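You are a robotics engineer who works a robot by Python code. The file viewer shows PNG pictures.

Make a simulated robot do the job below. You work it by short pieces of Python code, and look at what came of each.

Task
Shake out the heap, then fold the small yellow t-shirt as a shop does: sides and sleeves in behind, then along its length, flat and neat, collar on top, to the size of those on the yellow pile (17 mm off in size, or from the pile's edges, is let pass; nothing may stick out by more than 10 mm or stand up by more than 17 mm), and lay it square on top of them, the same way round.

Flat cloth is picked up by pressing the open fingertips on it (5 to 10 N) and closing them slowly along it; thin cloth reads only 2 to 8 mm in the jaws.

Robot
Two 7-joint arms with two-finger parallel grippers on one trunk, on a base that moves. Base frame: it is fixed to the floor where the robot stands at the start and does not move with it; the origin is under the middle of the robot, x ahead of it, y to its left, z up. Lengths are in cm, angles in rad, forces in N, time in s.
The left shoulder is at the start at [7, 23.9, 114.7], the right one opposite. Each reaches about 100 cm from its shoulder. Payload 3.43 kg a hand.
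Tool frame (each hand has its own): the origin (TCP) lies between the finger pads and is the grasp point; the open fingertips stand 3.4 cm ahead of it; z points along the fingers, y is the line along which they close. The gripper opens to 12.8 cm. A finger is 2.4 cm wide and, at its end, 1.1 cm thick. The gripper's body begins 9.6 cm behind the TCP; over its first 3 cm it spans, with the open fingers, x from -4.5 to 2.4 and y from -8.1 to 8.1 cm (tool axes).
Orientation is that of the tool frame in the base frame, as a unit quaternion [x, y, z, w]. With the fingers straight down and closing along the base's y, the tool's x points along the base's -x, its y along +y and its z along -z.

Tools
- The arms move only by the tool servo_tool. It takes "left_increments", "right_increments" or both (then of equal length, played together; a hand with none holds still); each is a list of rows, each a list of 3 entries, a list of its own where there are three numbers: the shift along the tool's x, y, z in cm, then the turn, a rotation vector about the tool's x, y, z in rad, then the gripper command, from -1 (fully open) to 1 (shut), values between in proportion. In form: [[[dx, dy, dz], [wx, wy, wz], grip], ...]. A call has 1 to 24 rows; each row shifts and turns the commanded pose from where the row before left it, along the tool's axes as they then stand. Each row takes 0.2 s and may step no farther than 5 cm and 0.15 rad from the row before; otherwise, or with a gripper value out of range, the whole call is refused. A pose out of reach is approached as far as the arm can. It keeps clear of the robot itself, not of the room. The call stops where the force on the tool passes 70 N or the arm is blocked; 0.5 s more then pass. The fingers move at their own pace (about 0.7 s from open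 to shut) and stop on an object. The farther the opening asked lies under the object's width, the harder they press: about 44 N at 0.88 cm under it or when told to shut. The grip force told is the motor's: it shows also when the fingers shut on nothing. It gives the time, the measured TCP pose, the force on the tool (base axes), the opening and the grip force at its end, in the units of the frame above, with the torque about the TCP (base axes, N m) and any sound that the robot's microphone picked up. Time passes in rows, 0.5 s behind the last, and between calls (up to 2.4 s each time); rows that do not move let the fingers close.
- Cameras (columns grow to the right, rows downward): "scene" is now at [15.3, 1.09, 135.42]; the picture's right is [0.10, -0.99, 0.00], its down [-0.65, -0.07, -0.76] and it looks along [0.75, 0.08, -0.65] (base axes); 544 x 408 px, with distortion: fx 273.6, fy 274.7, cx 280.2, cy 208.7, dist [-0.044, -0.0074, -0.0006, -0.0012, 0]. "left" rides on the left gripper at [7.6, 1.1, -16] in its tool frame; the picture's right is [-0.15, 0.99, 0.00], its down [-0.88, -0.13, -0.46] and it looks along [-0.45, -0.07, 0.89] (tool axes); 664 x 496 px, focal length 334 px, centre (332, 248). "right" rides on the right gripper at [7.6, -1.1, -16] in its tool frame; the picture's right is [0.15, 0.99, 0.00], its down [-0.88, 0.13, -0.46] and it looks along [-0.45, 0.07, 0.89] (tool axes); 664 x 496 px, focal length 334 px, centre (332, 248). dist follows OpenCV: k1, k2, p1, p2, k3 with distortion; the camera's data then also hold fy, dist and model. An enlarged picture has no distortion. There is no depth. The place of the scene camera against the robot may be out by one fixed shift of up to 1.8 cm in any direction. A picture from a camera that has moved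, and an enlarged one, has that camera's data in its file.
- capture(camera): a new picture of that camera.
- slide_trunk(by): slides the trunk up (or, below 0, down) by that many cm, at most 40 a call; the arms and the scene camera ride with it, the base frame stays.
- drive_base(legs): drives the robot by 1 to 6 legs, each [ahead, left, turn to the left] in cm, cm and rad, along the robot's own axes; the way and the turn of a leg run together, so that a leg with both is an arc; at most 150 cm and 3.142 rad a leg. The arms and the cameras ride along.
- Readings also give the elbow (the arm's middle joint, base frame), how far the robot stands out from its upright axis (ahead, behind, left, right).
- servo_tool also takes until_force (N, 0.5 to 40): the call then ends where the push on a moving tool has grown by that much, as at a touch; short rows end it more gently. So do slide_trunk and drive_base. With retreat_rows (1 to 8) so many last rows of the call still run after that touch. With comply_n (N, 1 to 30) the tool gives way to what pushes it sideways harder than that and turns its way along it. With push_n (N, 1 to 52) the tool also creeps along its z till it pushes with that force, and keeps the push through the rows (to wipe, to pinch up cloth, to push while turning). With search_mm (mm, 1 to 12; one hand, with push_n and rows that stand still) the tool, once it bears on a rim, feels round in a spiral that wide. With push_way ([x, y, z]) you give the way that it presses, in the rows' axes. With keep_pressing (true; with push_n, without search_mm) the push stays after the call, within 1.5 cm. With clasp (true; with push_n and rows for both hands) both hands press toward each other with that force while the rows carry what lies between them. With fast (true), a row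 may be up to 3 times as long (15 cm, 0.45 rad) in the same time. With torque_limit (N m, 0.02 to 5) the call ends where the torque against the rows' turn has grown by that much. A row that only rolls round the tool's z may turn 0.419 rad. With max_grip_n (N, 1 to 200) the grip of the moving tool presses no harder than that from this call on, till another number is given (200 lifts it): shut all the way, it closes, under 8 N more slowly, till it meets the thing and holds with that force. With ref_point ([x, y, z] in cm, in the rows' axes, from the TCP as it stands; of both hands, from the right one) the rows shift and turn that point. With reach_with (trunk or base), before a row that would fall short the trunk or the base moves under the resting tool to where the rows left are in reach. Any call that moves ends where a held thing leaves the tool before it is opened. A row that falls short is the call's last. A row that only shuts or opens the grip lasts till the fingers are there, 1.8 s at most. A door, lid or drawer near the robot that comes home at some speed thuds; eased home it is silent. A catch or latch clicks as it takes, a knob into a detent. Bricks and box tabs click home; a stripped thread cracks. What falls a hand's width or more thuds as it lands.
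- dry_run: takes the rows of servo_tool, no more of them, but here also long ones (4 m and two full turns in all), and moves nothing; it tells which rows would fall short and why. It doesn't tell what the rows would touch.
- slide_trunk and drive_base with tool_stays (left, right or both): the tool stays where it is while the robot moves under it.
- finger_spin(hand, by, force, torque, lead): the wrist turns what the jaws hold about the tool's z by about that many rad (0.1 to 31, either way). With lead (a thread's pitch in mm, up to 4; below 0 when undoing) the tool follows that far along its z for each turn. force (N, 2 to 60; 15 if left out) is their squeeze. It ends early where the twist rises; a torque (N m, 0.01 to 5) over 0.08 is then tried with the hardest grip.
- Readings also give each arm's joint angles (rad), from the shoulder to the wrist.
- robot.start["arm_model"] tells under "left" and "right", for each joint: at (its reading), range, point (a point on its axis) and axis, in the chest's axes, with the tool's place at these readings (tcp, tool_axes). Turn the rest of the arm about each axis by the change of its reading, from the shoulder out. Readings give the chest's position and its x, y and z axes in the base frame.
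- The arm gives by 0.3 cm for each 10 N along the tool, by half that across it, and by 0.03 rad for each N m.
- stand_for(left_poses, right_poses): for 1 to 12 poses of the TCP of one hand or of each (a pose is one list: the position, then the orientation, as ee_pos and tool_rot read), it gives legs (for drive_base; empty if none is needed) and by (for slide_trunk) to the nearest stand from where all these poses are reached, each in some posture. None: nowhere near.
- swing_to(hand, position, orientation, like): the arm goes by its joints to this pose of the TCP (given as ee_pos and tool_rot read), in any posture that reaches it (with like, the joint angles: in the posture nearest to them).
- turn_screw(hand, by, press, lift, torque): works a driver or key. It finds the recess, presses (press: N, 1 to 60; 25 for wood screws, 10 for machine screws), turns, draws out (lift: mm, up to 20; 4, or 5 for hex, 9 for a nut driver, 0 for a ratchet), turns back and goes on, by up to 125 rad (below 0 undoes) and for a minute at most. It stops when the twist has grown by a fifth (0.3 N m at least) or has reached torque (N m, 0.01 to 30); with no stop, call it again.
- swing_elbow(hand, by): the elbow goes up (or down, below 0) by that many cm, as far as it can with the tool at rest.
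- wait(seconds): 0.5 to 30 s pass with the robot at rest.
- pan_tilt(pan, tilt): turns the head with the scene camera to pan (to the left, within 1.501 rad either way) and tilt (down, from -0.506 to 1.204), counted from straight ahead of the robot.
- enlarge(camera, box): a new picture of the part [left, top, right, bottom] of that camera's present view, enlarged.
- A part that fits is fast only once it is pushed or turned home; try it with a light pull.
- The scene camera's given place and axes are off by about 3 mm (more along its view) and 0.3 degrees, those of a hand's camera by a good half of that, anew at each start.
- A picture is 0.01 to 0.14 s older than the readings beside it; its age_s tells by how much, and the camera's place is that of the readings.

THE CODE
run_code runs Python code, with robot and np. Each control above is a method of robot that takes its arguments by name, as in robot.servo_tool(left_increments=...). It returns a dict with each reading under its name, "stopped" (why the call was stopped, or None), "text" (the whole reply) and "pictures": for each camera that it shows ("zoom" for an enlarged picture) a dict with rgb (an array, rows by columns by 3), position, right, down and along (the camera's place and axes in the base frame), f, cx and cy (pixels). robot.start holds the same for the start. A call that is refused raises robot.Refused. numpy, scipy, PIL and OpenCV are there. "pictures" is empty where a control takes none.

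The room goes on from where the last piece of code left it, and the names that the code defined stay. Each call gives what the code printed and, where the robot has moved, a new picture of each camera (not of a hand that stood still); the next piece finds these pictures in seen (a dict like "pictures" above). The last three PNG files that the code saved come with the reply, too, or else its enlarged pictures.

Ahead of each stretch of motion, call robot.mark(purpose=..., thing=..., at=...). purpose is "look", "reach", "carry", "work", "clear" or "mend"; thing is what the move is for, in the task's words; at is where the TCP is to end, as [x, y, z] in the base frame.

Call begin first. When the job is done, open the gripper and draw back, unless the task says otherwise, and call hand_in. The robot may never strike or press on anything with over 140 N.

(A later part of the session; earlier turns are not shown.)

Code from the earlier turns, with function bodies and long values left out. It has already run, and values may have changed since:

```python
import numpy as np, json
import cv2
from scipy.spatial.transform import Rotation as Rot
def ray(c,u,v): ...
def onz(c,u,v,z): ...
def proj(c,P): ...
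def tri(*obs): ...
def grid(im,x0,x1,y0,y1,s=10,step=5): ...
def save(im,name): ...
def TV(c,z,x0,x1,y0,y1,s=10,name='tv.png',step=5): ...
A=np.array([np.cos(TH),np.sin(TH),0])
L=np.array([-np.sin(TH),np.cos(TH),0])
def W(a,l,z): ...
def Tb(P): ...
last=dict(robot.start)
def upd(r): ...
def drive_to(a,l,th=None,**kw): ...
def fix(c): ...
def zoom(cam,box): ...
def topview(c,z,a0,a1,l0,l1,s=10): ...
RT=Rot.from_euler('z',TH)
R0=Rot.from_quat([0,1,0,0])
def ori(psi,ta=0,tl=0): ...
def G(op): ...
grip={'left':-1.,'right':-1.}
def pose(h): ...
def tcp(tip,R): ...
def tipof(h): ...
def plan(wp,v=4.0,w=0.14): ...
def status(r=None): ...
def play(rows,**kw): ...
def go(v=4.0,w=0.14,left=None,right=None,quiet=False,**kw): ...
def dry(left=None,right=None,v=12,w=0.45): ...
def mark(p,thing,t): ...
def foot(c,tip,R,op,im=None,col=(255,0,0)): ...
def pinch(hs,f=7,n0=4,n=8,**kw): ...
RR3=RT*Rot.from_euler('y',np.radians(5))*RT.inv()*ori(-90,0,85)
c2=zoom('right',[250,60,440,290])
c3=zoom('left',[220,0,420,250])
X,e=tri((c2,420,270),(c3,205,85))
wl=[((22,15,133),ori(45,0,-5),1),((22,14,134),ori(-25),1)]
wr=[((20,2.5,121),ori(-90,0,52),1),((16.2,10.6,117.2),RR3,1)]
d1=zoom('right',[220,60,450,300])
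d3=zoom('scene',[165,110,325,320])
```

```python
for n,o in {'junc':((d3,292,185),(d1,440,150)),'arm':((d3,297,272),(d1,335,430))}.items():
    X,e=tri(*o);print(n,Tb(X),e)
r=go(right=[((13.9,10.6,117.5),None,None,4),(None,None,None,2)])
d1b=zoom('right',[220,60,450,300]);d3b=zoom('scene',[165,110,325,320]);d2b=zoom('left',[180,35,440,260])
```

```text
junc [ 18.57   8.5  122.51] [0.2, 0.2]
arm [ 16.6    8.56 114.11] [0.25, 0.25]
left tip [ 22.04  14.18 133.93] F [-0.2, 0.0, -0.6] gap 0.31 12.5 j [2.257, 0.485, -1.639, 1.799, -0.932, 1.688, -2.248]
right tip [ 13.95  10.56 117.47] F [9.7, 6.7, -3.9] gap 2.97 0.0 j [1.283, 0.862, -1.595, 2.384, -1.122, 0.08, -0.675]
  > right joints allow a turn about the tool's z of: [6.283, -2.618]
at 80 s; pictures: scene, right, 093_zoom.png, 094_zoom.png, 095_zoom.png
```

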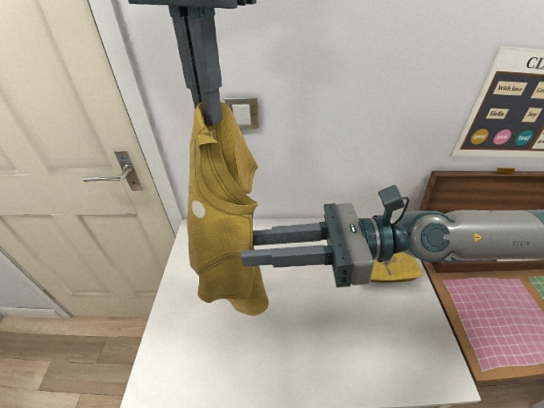

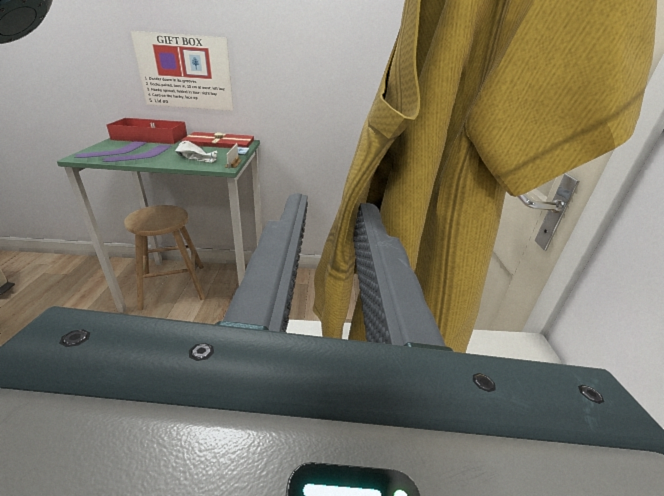

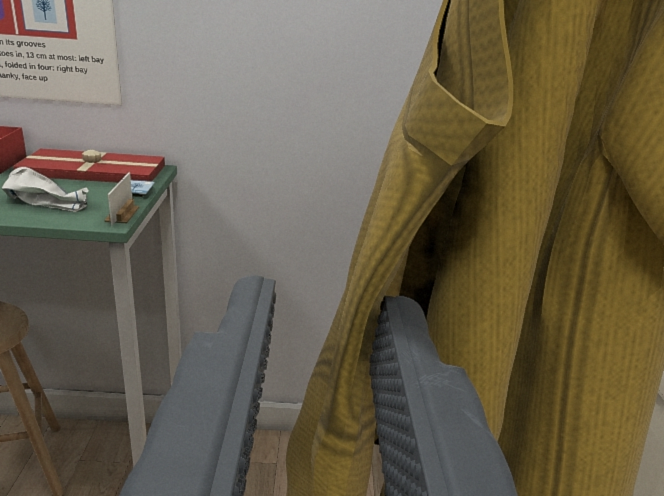

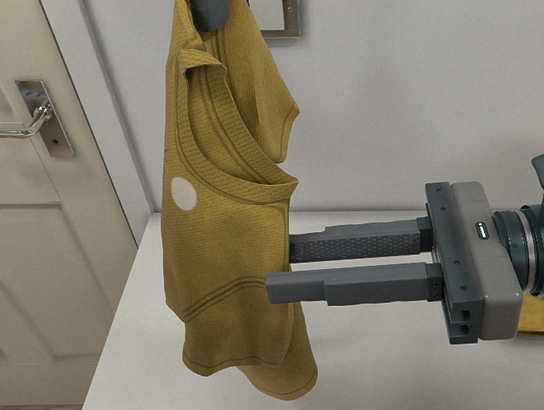

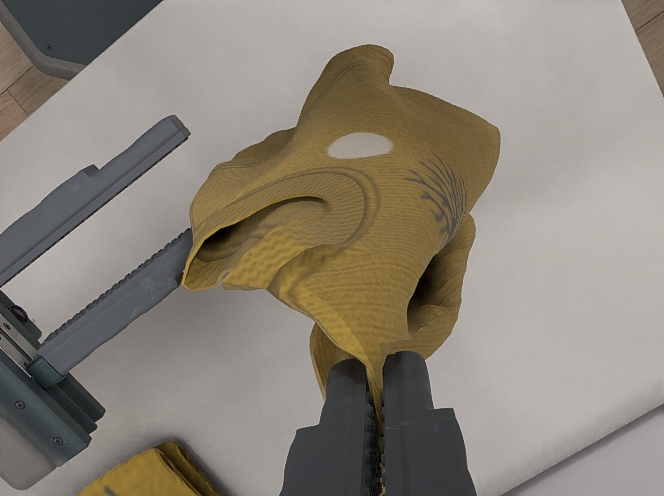

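```python
r=go(right=[((14.2,11.0,117.6),None,None,1),(None,None,1,1)])
mark('work','shake out the yellow t-shirt',(22,-5.3,131))
wl=[((22,15,133),ori(45,0,-5),1),((22,15.3,131),ori(90,0,-15),1)]
wr=[((18.5,2,121),ori(-90,0,52),1),((22,-5.3,131),ori(-90,0,15),1)]
if last['right_finger_gap']>0.15:
    r=go(left=wl,right=wr,v=3)
c1=zoom('scene',[130,70,450,330])
```

```text
left tip [ 22.04  14.19 133.93] F [-0.3, 0.0, -0.5] gap 0.31 12.3 j [2.257, 0.485, -1.639, 1.801, -0.932, 1.688, -2.248]
right tip [ 14.16  11.03 117.63] F [9.0, 6.4, -3.6] gap 0.23 43.3 j [1.326, 0.848, -1.635, 2.379, -1.126, 0.059, -0.656]
  > right joints allow a turn about the tool's z of: [6.283, -2.618]
left tip [ 21.97  15.34 130.97] F [-0.8, 0.4, -0.1] gap 0.29 13.1 j [2.51, 0.611, -2.08, 1.932, -0.716, 1.216, -0.524]
right tip [ 21.82  -5.31 130.96] F [1.5, 1.2, -0.9] gap 0.23 43.9 j [2.346, 0.649, -1.845, 1.937, -0.841, 1.323, -0.384]
  > left joints allow a turn about the tool's z of: [2.793, -3.84]
  > right joints allow a turn about the tool's z of: [3.84, -2.967]
at 85 s; pictures: scene, right, left, 099_zoom.png
```

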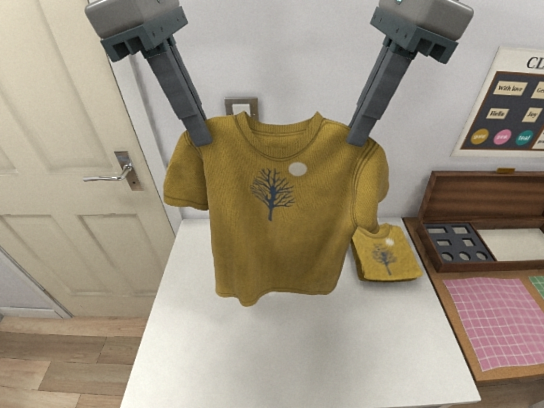

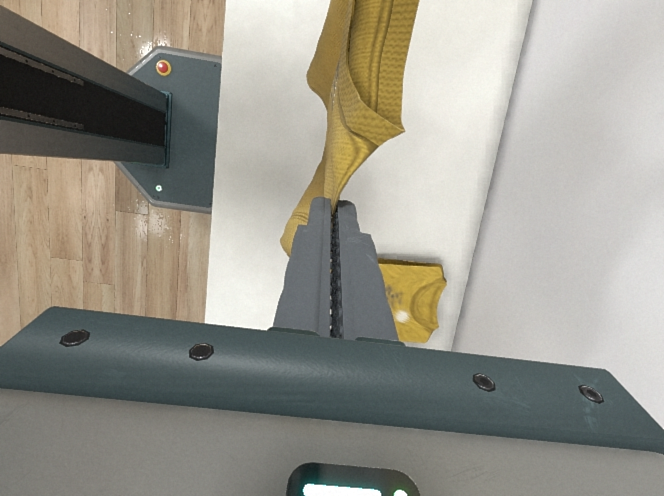

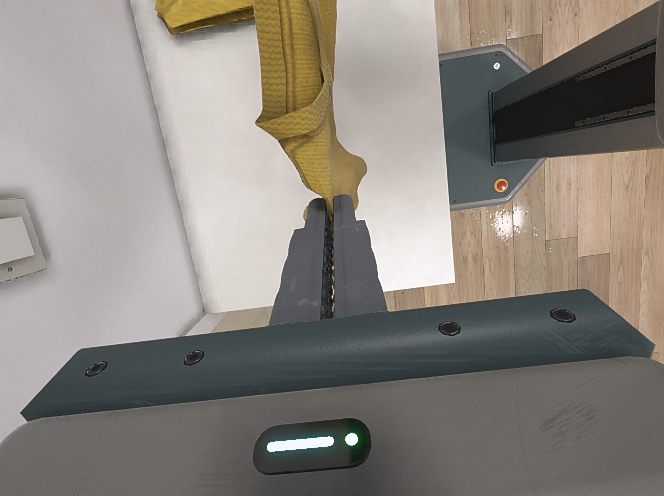

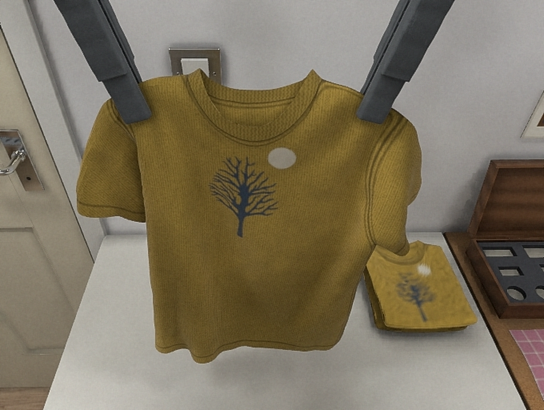

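```python
def ona(c,u,v,a):
    p,d=ray(c,u,v);t=(a-Tb(p)[0])/(d@A);return Tb(p+t*d)
for p in [(157,350),(250,347),(330,350),(78,215),(140,222),(365,255),(408,250),(200,70),(313,70)]: print(p,ona(c1,*p,22))
hw=11.05
def both(a,z,h=None,ta=0,tl=15,lc=5.0,g=1,n=1):
    h=hw if h is None else h
    return ((a,lc+h,z),ori(90,ta,-tl),g,n),((a,lc-h,z),ori(-90,ta,tl),g,n)
def go2(seq,**kw):
    return go(left=[s[0] for s in seq],right=[s[1] for s in seq],**kw)
seq=[both(22,132,n=2),both(28,135),both(28,135),both(20,130),both(20,130),both(28,135),both(28,135),both(21,130),both(21,130),both(24,131,n=2),both(24,131,n=5)]
r=go2(seq,v=12,fast=True)
c1=zoom('scene',[130,70,450,330])
```

```text
(157, 350) [22.   20.26 89.54]
(250, 347) [22.    5.45 90.35]
(330, 350) [22.   -7.32 89.33]
(78, 215) [ 22.    24.35 118.81]
(140, 222) [ 22.    17.66 117.71]
(365, 255) [ 22.    -8.84 112.  ]
(408, 250) [ 22.   -13.9  112.88]
(200, 70) [ 22.     9.28 135.38]
(313, 70) [ 22.    -0.24 135.36]
left tip [ 23.93  16.03 131.02] F [-1.3, 0.2, -0.4] gap 0.29 12.8 j [2.478, 0.614, -2.079, 1.878, -0.724, 1.239, -0.565]
right tip [ 24.04  -6.09 130.99] F [2.0, 1.6, -0.5] gap 0.23 43.8 j [2.321, 0.646, -1.855, 1.868, -0.843, 1.353, -0.443]
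  > left joints allow a turn about the tool's z of: [2.793, -3.84]
  > right joints allow a turn about the tool's z of: [3.84, -2.793]
at 92 s; pictures: scene, right, left, 102_zoom.png
```

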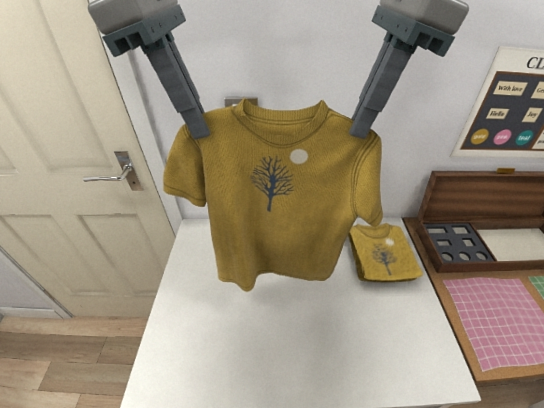

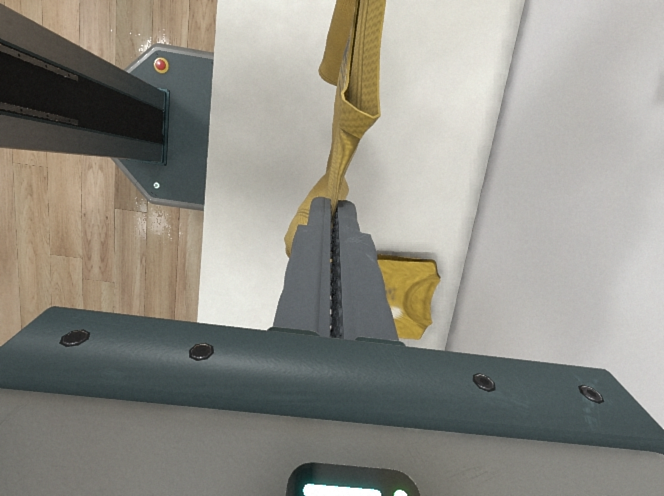

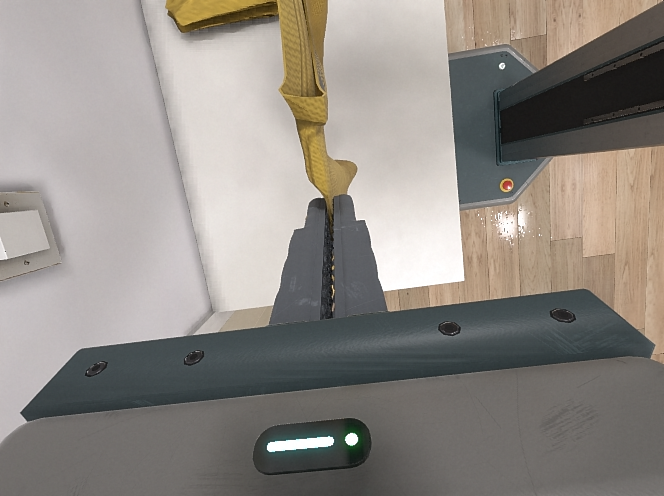

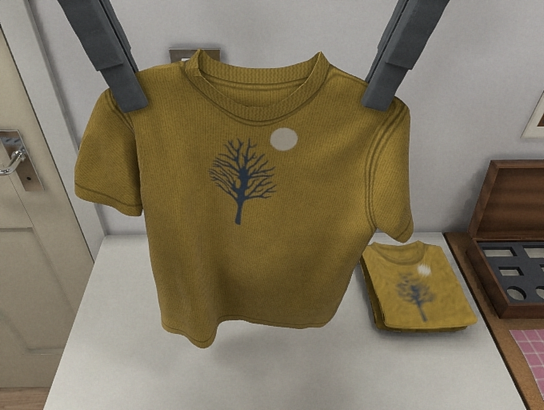

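```python
seq=[both(47,127,ta=30),both(50,123,ta=35,n=3),both(45,117.5,ta=38),both(11,85,ta=48),both(7,81.8,ta=50)]
dry(left=[s[0] for s in seq],right=[s[1] for s in seq],v=8)
```

```text
14 rows: left hand would fall short: row 11, 12, 13, 14 (row 11: joint 4 at its end (1 is at the shoulder); short by 6.0 cm and 0.035 rad; another posture of the arm reaches the last pose; with reach_with the robot looks for a place from which the rows are in reach)
right hand would fall short: row 11, 12, 13, 14 (row 11: joint 4 at its end (1 is at the shoulder); short by 5.6 cm and 0.017 rad; another posture of the arm reaches the last pose; with reach_with the robot looks for a place from which the rows are in reach)
at 95 s; pictures: scene
```

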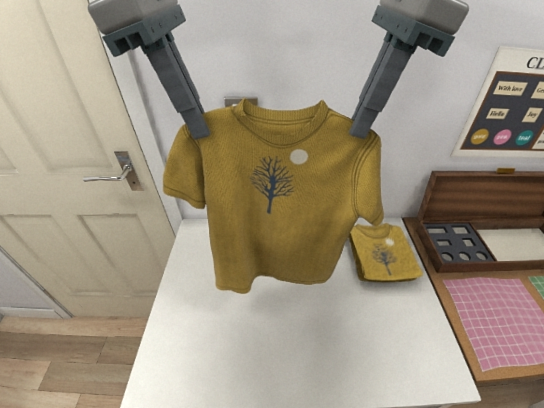

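```python
seq=[both(46,127,ta=25),both(50,123,ta=30,n=3),both(45,117.5,ta=28),both(24,97.3,ta=20),both(14,87.7,ta=27),both(7,81.8,ta=42)]
dry(left=[s[0] for s in seq],right=[s[1] for s in seq],v=6)
```

```text
19 rows: left hand would fall short: row 17, 18, 19 (row 17: joint 4 at its end (1 is at the shoulder); short by 4.8 cm and 0.052 rad; another posture of the arm reaches the last pose; with reach_with the robot looks for a place from which the rows are in reach)
right hand would fall short: row 17, 18, 19 (row 17: joint 4 at its end (1 is at the shoulder); short by 4.3 cm and 0.035 rad; another posture of the arm reaches the last pose; with reach_with the robot looks for a place from which the rows are in reach)
at 97 s; pictures: scene
```

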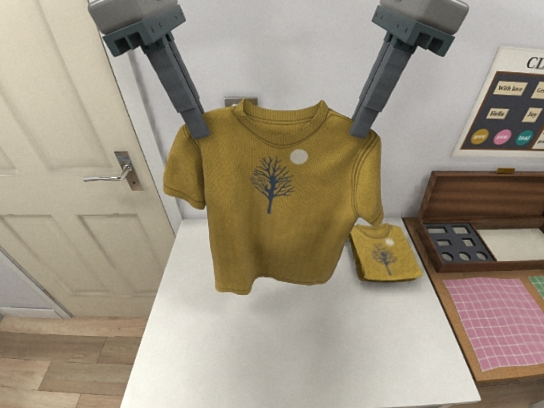

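```python
AM=robot.start['arm_model']
def fk(h,q):
    m=AM[h];Rr=Rot.identity();t=np.zeros(3);pts=[]
    for i in range(7):
        p=np.array(m['point'][i]);ax=np.array(m['axis'][i]);ax=ax/np.linalg.norm(ax)
        pts.append(Rr.apply(p)+t)
        Ri=Rot.from_rotvec(ax*(q[i]-m['at'][i]))
        t=Rr.apply(p-Ri.apply(p))+t;Rr=Rr*Ri
    return np.array(pts),Rr.apply(m['tcp'])+t,Rr*Rot.from_matrix(np.array(m['tool_axes']).T)
def c2b(P): return np.array(last['chest position'])+np.array(P)@np.array(last['chest axes'])
pts,t,R=fk('left',last['left_joint angles']);print(c2b(t),last['left_ee_pos'],Tb(c2b(pts)))
for j4 in(0.035,0.3,0.6,1.0,1.5,2.0,2.513):
    q=list(AM['left']['at']);q[3]=j4;pts,_,_=fk('left',q);print(j4,np.linalg.norm(pts[5]-pts[1]))
def dsh(h,e,dz=0,da=0,dl=0):
    pts,_,_=fk(h,last[h+'_joint angles']);s=Tb(c2b(pts[1]))+[da,dl,dz]
    w=Tb(W(*e[0])-27*e[1].apply([0,0,1]));return round(float(np.linalg.norm(w-s)),1)
for dz in(0,8,12): print(dz,[dsh('left',s[0],dz) for s in seq])
```

```text
[ 77.58   5.08 134.5 ] [78.0, 5.21, 134.3] [[-19.68  21.01 130.7 ]
 [-19.66  28.63 130.7 ]
 [-13.16  36.01 138.98]
 [  4.24  50.89 158.61]
 [ 11.94  42.75 159.61]
 [ 23.52  23.14 157.26]
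 [ 23.52  21.68 151.96]]
0.035 76.59577982365647
0.3 76.6219646573487
0.6 75.05480212641383
1.0 70.39626813049271
1.5 60.74169633798409
2.0 47.45471056856039
2.513 31.104630860175934
0 [58.2, 58.5, 53.4, 36.1, 29.9, 31.6]
8 [56.0, 57.0, 52.5, 38.9, 35.7, 39.2]
12 [55.3, 56.7, 52.5, 40.8, 38.9, 43.0]
at 97 s; pictures: none, as the robot has not moved
```

```python
mark('work','lay the yellow t-shirt face down',(7,16,81.8))
r=upd(robot.slide_trunk(by=11,tool_stays='both'));status(r)
seq=[both(46,127,ta=25),both(50,123,ta=30,n=3),both(45,117.5,ta=28),both(24,97.3,ta=24),both(14,87.7,ta=32),both(7,81.8,ta=45)]
d=dry(left=[s[0] for s in seq],right=[s[1] for s in seq],v=6)
```

```text
left tip [ 23.97  16.01 130.97] F [-0.9, 0.2, -0.5] gap 0.29 12.7 j [2.37, 0.621, -2.185, 2.042, -0.892, 1.005, -0.499]
right tip [ 24.03  -6.07 130.91] F [1.8, 1.1, -0.9] gap 0.23 43.8 j [2.201, 0.672, -1.951, 2.032, -1.019, 1.154, -0.375]
19 rows: left hand would fall short: row 16, 17, 18, 19 (row 16: joint 5 at its end (1 is at the shoulder); short by 2.1 cm and 0.017 rad; another posture of the arm reaches the last pose; with reach_with the robot looks for a place from which the rows are in reach)
right hand would fall short: row 16, 17, 18, 19 (row 16: joint 5 at its end (1 is at the shoulder); short by 2.2 cm and 0.017 rad; another posture of the arm reaches the last pose; with reach_with the robot looks for a place from which the rows are in reach)
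at 99 s; pictures: scene
```

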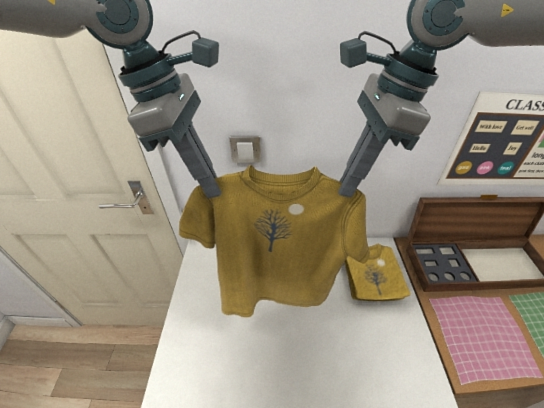

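```python
for tae,tle,ae in[(30,15,7),(20,15,7),(35,25,7),(40,30,7),(30,20,9)]:
    seq=[both(46,127,ta=25),both(50,123,ta=30,n=3),both(45,117.5,ta=25),both(24,97.3,ta=15,tl=tle),both(14,87.7,ta=tae*0.6,tl=tle),both(ae,81.8,ta=tae,tl=tle)]
    print(tae,tle,ae);d=dry(left=[s[0] for s in seq],right=[s[1] for s in seq],v=6)
print(d.keys())
```

```text
30 15 7
19 rows: left hand would fall short: row 18, 19 (row 18: joint 5 at its end (1 is at the shoulder); short by 3.2 cm and 0.07 rad; another posture of the arm reaches the last pose; with reach_with the robot looks for a place from which the rows are in reach)
right hand would fall short: row 18, 19 (row 18: joint 5 at its end (1 is at the shoulder); short by 3.2 cm and 0.07 rad; another posture of the arm reaches the last pose; with reach_with the robot looks for a place from which the rows are in reach)
20 15 7
19 rows: left hand would fall short: row 19 (row 19: joint 5 at its end (1 is at the shoulder); short by 3.3 cm and 0.052 rad; another posture of the arm reaches the last pose; with reach_with the robot looks for a place from which the rows are in reach)
right hand would fall short: row 19 (row 19: joint 5 at its end (1 is at the shoulder); short by 3.3 cm and 0.052 rad; another posture of the arm reaches the last pose; with reach_with the robot looks for a place from which the rows are in reach)
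35 25 7
19 rows: every row is in reach
40 30 7
19 rows: every row is in reach
30 20 9
19 rows: left hand would fall short: row 18, 19 (row 18: joint 5 at its end (1 is at the shoulder); short by 0.5 cm and 0.017 rad; another posture of the arm reaches the last pose; with reach_with the robot looks for a place from which the rows are in reach)
right hand would fall short: row 18, 19 (row 18: joint 5 at its end (1 is at the shoulder); short by 0.8 cm and 0.017 rad; another posture of the arm reaches the last pose; with reach_with the robot looks for a place from which the rows are in reach)
dict_keys(['stopped', 'text', 'left hand would fall short', 'right hand would fall short', 'pictures'])
at 100 s; pictures: scene
```

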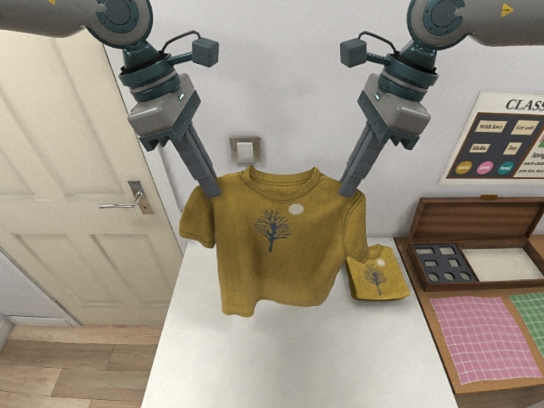

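```python
def ori(psi,ta=0,tl=0):
    return RT*Rot.from_euler('y',np.radians(-ta))*Rot.from_euler('x',np.radians(tl))*Rot.from_euler('z',np.radians(psi))*R0
for tae,tle,ae in[(40,25,7),(40,30,7),(35,25,7),(45,28,7.5)]:
    seq=[both(46,127,ta=25),both(50,123,ta=30,n=3),both(45,117.5,ta=25),both(24,97.3,ta=15,tl=tle-4),both(14,87.7,ta=tae*0.6,tl=tle),both(ae,81.8,ta=tae,tl=tle)]
    print(tae,tle,ae);d=dry(left=[s[0] for s in seq],right=[s[1] for s in seq],v=6)
```

```text
40 25 7
19 rows: every row is in reach
40 30 7
19 rows: every row is in reach
35 25 7
19 rows: every row is in reach
45 28 7.5
19 rows: every row is in reach
at 100 s; pictures: scene
```

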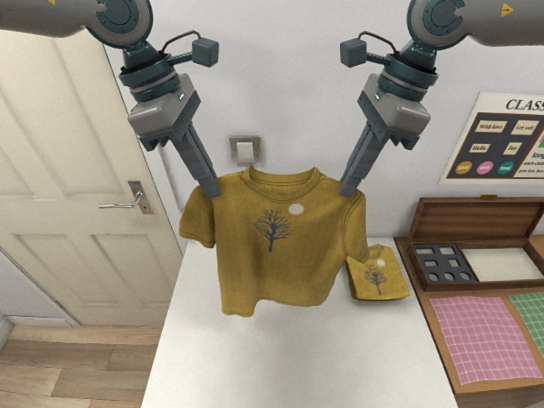

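```python
seq=[both(46,127,ta=25),both(50,123,ta=30,n=4),both(45,117.5,ta=25),both(24,97.3,ta=15,tl=20),both(14,87.7,ta=24,tl=25),both(7,82.0,ta=42,tl=25,n=4)]
r=go2(seq,v=3.2)
r=upd(robot.pan_tilt(pan=0,tilt=1.08))
c1=zoom('scene',[130,90,430,330])
```

```text
left tip [ 7.12 16.27 82.  ] F [-2.5, -1.6, 0.9] gap 0.29 12.4 j [-0.583, 0.325, -0.316, 2.155, -2.871, 0.693, -1.396]
right tip [ 7.23 -6.2  81.94] F [4.5, 2.8, 1.7] gap 0.23 43.6 j [-0.579, 0.298, -0.311, 2.149, -2.861, 0.698, -1.431]
  > left joints allow a turn about the tool's z of: [1.571, -1.396]
  > right joints allow a turn about the tool's z of: [1.396, -1.571]
at 110 s; pictures: scene, right, left, 125_zoom.png
```

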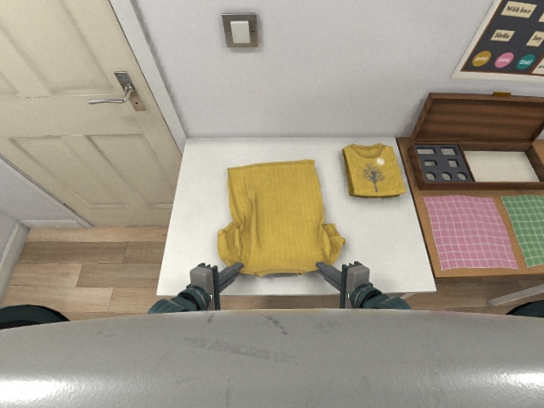

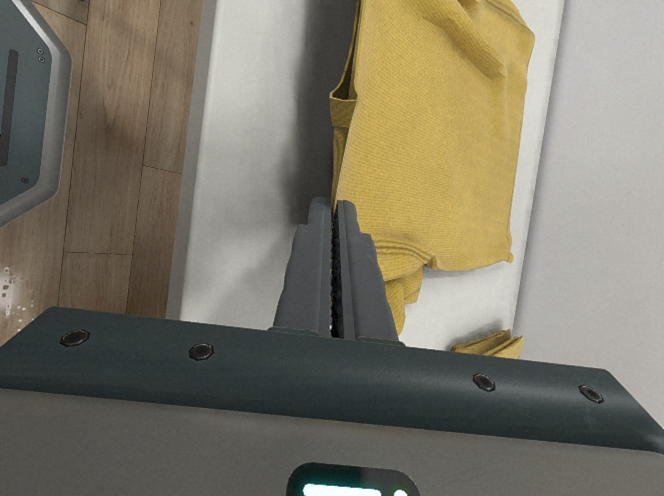

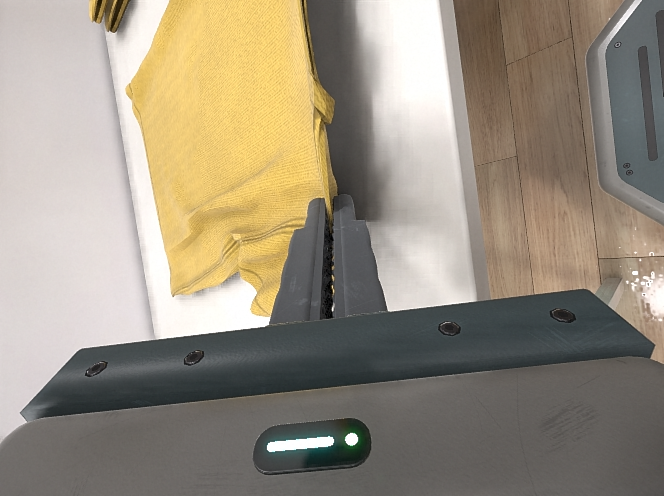

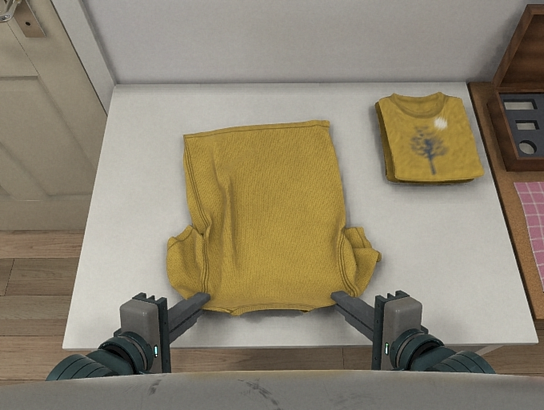

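```python
c1=zoom('scene',[200,145,360,290])
TV(c1,80.4,0,52,-22,32,16,step=2);
c2=zoom('scene',[208,205,268,285]);c3=zoom('scene',[300,205,360,285])
save(np.hstack([c2['rgb'],c3['rgb']]),'o.png')
```

```text
at 110 s; pictures: tv.png, o.png
```

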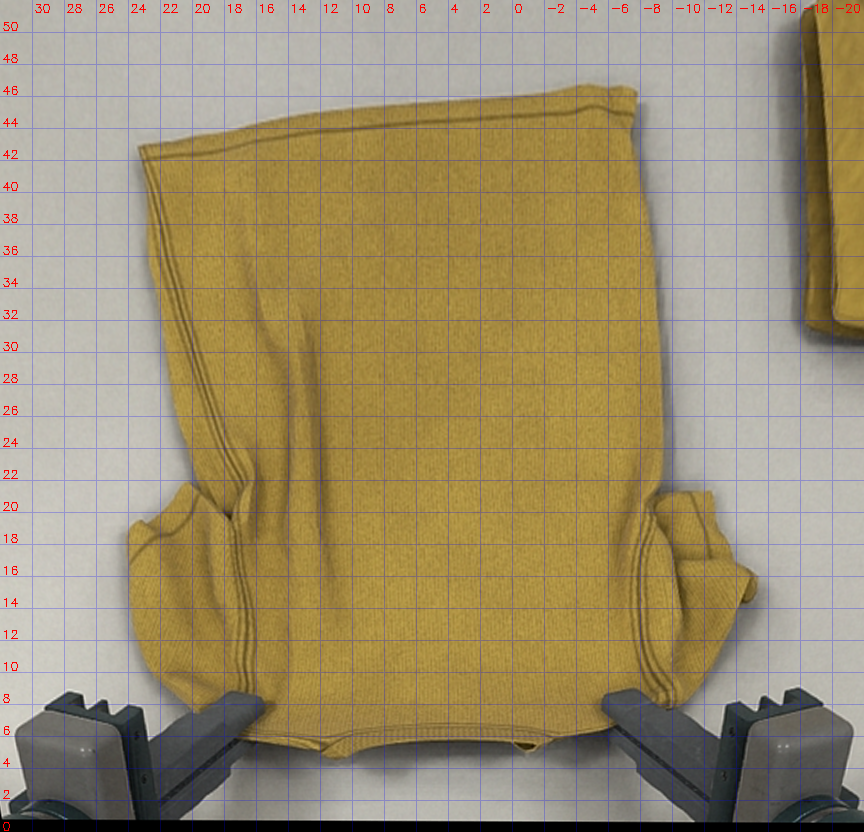

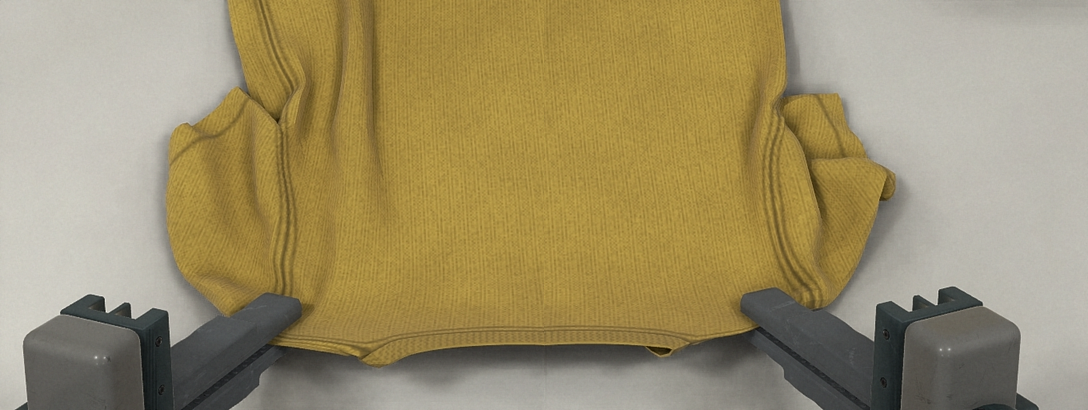

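```python
mark('clear','yellow t-shirt',(3,18,88))
seq=[both(6.6,82.4,ta=40,tl=27,g=G(2.6),n=1),both(6.6,82.4,ta=40,tl=27,g=G(2.6),n=2),both(3,83.6,h=12,ta=34,tl=29,g=G(3),n=3),both(2,89,h=14,ta=20,tl=28,g=G(4),n=2)]
d=dry(left=[s[0] for s in seq],right=[s[1] for s in seq],v=6)
if 'every row' in d['text']:
    r=go2(seq,v=3)
    c1=zoom('scene',[190,140,370,295])
    TV(c1,80.4,-2,50,-22,32,16,step=2);
```

```text
8 rows: every row is in reach
left tip [ 1.93 19.1  88.96] F [-2.3, 0.3, -0.2] gap 4.0 0.0 j [-0.522, 0.445, -0.206, 2.445, -2.578, 1.293, -1.183]
right tip [ 1.94 -9.05 88.98] F [3.4, 1.9, -0.5] gap 4.03 0.1 j [-0.517, 0.408, -0.202, 2.445, -2.585, 1.318, -1.206]
  > left joints allow a turn about the tool's z of: [2.618, -1.745]
  > right joints allow a turn about the tool's z of: [1.571, -2.443]
at 113 s; pictures: scene, right, left, tv.png
```

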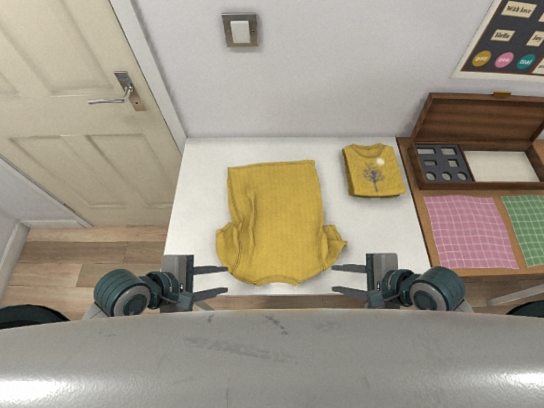

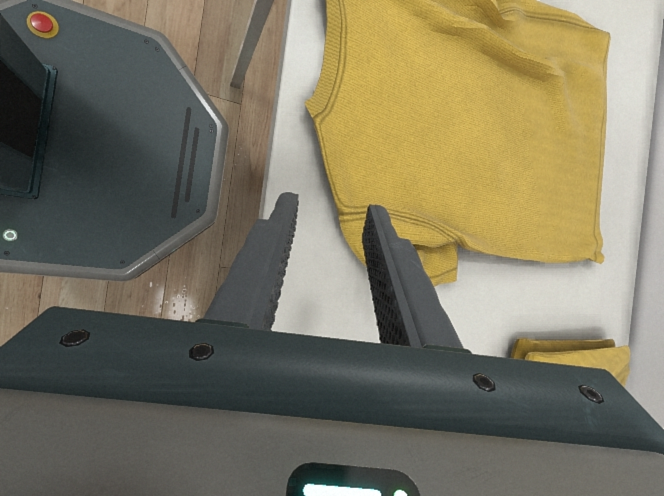

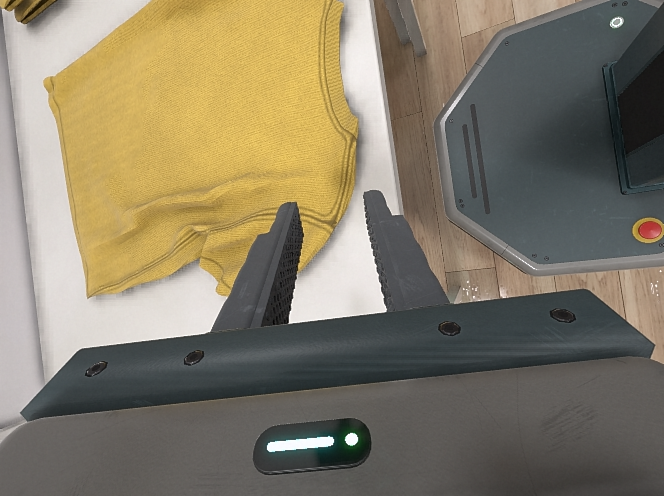

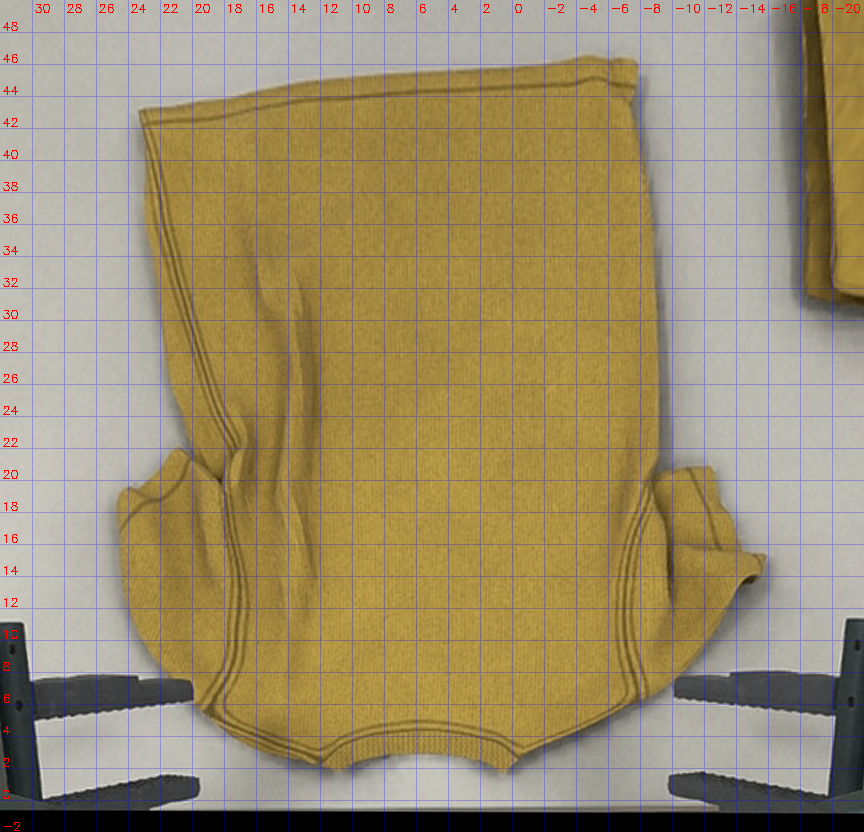

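```python
c2=zoom('scene',[205,205,270,285]);c3=zoom('scene',[295,205,360,285])
save(np.hstack([c2['rgb'],c3['rgb']]),'o.png')
c4=zoom('left',[150,180,310,320]);c5=zoom('right',[340,190,500,310])
save(np.hstack([cv2.resize(c4['rgb'],(600,500)),cv2.resize(c5['rgb'],(660,500))]),'o2.png')
save(np.hstack([TV(c2,80.4,2,28,10,30,28,step=2),TV(c3,80.4,2,28,-20,0,28,step=2)]),'tv.png')
```

```text
at 113 s; pictures: o.png, o2.png, tv.png
```

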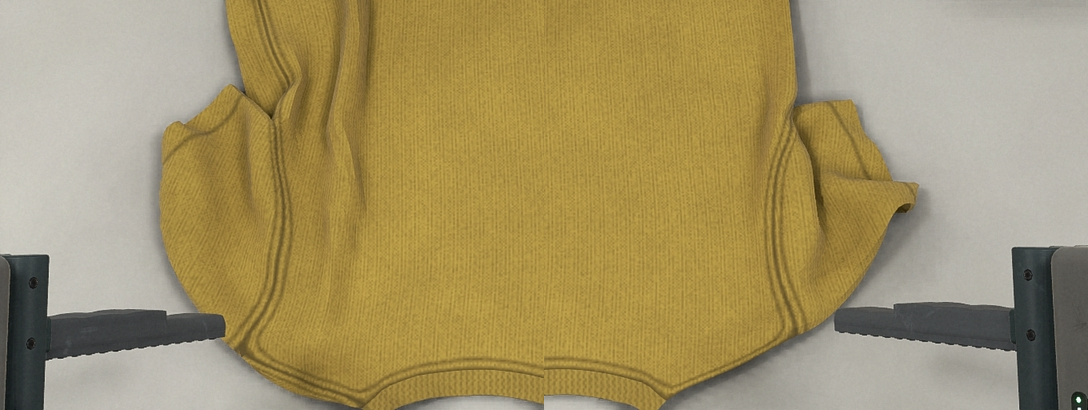

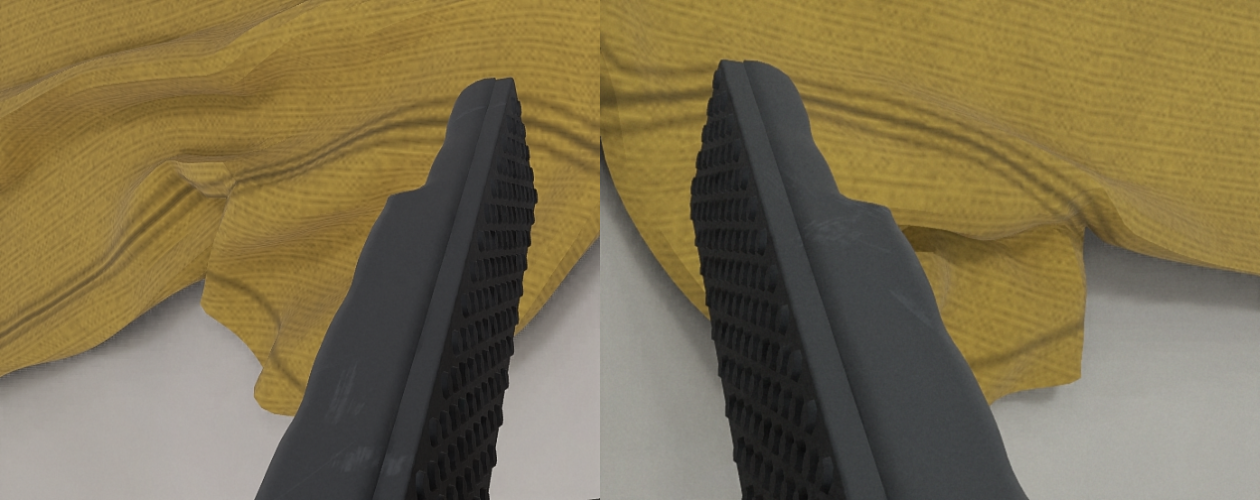

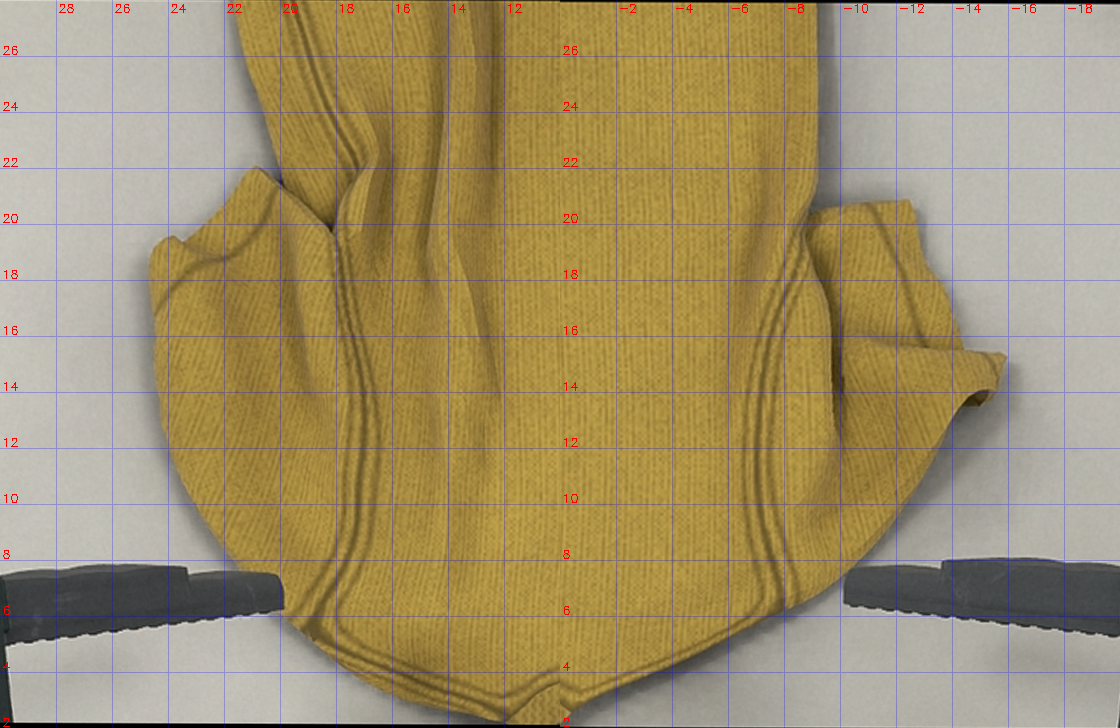

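```python
def dirv(deg): return np.array([np.cos(np.radians(deg)),np.sin(np.radians(deg))])
c6=zoom('scene',[215,152,260,190])
TV(c6,80.4,36,48,14,28,40,step=1);
OP=3.8
hemL=np.array([43.2,23.3]);gH=hemL-dirv(50)*(OP/2-0.3)
slvL=np.array([19.4,24.5]);gS=slvL-dirv(55)*(OP/2-0.2)
print(gH,gS)
wl=[((22,24,93),ori(115,8,-10),G(OP)),((*gH,86),ori(140),G(OP)),((*gH,80.3),None,None),((42.5,16.5,86),ori(183),None),((43.5,11.5,81),ori(226),None)]
wr=[((8,5,93),ori(-60,8,10),G(OP)),((*gS,86),ori(-35),G(OP)),((*gS,80.3),None,None),((13,15,93),ori(0),None),((13.5,2,81),ori(-10,0,25),None)]
d=dry(left=wl,right=wr,v=8)
```

```text
[42.17 22.07] [18.42 23.11]
13 rows: every row is in reach
at 113 s; pictures: scene, tv.png
```

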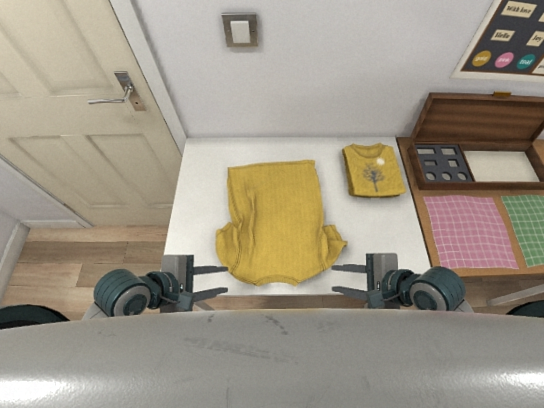

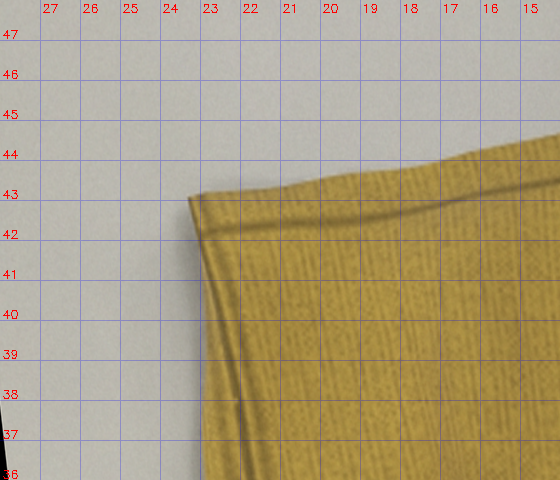

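```python
mark('reach','left side and sleeve of the yellow t-shirt',(*gS,80.3))
r=go(left=wl[:2],right=wr[:2],v=4,w=0.14)
cl=zoom('left',[220,60,450,260]);cr=zoom('right',[220,60,450,260])
save(np.hstack([foot(cl,(*gH,80.2),ori(140),OP),foot(cr,(*gS,80.2),ori(-35),OP)]),'o.png')
save(np.hstack([TV(cl,80.3,36,48,16,28,40,step=1),TV(cr,80.5,12,24,17,29,40,step=1)]),'tv.png')
```

```text
left tip [42.19 22.08 85.94] F [0.0, 0.2, -0.2] gap 3.69 0.0 j [0.78, 0.253, -0.752, 1.141, -2.485, 1.639, -0.175]
right tip [18.51 23.1  85.97] F [0.4, -0.3, -0.4] gap 3.74 0.1 j [0.824, -0.14, -1.438, 1.377, -2.346, 1.627, -1.089]
  > left joints allow a turn about the tool's z of: [2.967, -0.873]
  > right joints allow a turn about the tool's z of: [1.047, -2.094]
at 117 s; pictures: scene, right, left, o.png, tv.png
```

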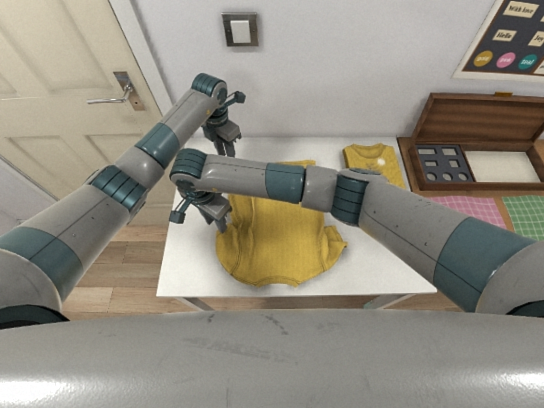

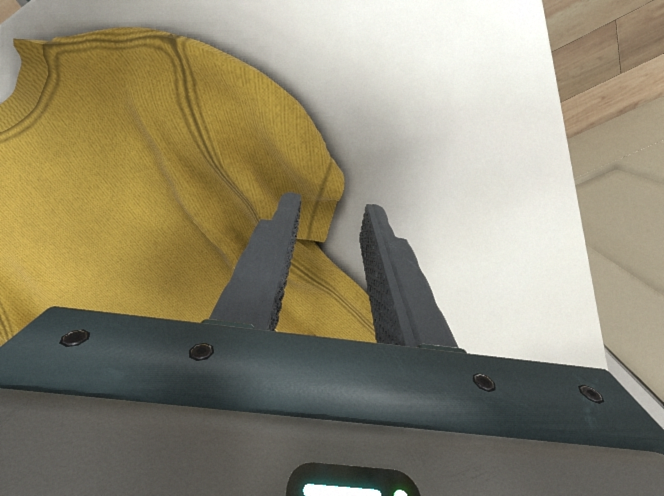

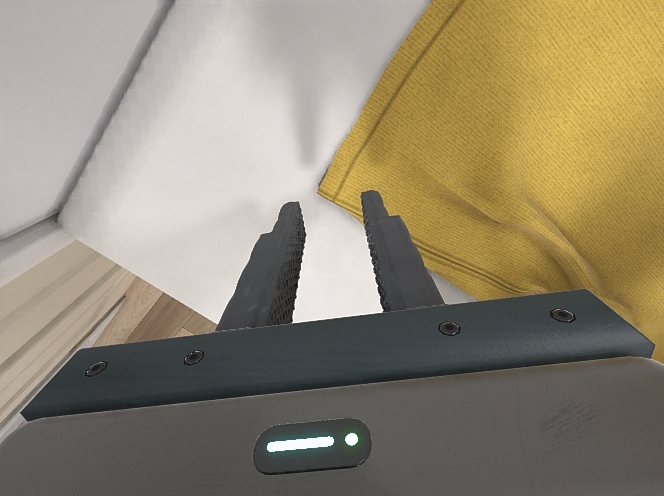

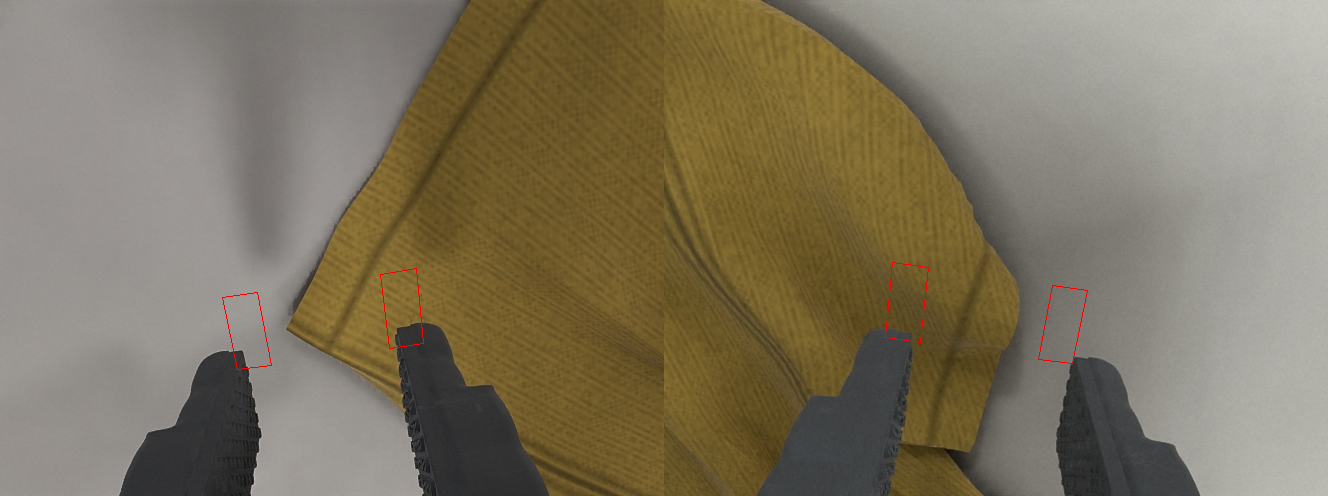

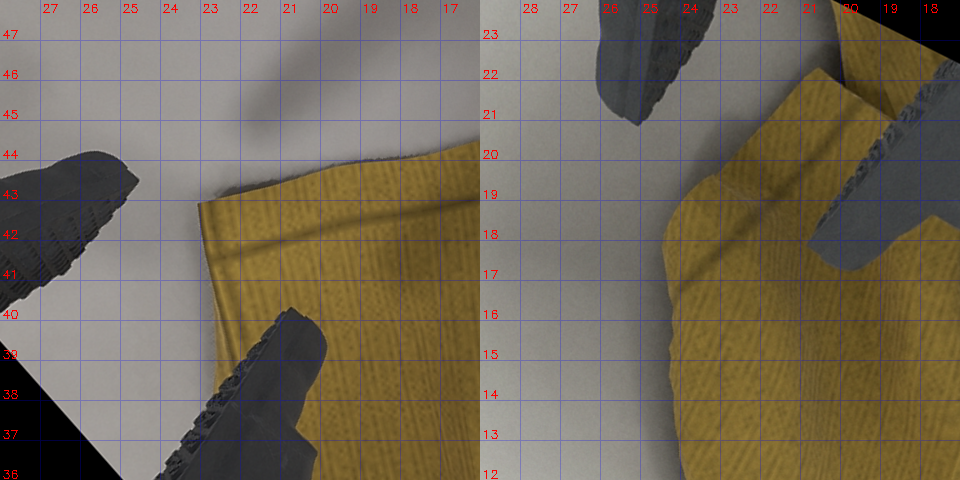

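```python
gH=np.array([41.85,21.7]);gS=np.array([17.8,23.0])
r=go(left=[((*gH,81.3),ori(141),None)],right=[((*gS,81.6),ori(-32),None)],v=2.5,quiet=True)
def pinch(hs,f=7,n0=6,n=6,shift=None):
    rows={}
    for h in hs:
        s=np.zeros(3)
        if shift and h in shift:
            s=pose(h)[1].inv().apply(shift[h][0]*A+shift[h][1]*L)/(n+1)
        s=[float(x) for x in s];g0=grip[h];g1=G(1.3)
        rows[h]=[[[0,0,0],[0,0,0],g0]]*n0+[[s,[0,0,0],float(g0+(g1-g0)*(k+1)/n)] for k in range(n)]+[[s,[0,0,0],1.]]+[[[0,0,0],[0,0,0],1.]]*2
    r=play(rows,push_n=f);status(r);return r
r=pinch(['left','right'],7,shift={'left':(0,-0.8)})
cl=zoom('left',[240,110,430,280]);cr=zoom('right',[240,110,430,280])
save(np.hstack([cl['rgb'],cr['rgb']]),'o.png')
```

```text
left tip [41.98 20.84 80.23] F [-0.7, 1.3, 6.5] gap 0.34 5.4 j [0.763, 0.201, -0.787, 0.979, -2.506, 1.492, -0.192]
right tip [17.73 23.05 80.34] F [0.6, -1.2, 8.1] gap 0.47 9.4 j [0.784, -0.154, -1.511, 1.26, -2.372, 1.503, -1.175]
  > left joints allow a turn about the tool's z of: [2.967, -0.349]
  > right joints allow a turn about the tool's z of: [1.571, -2.094]
at 122 s; pictures: scene, right, left, o.png
```

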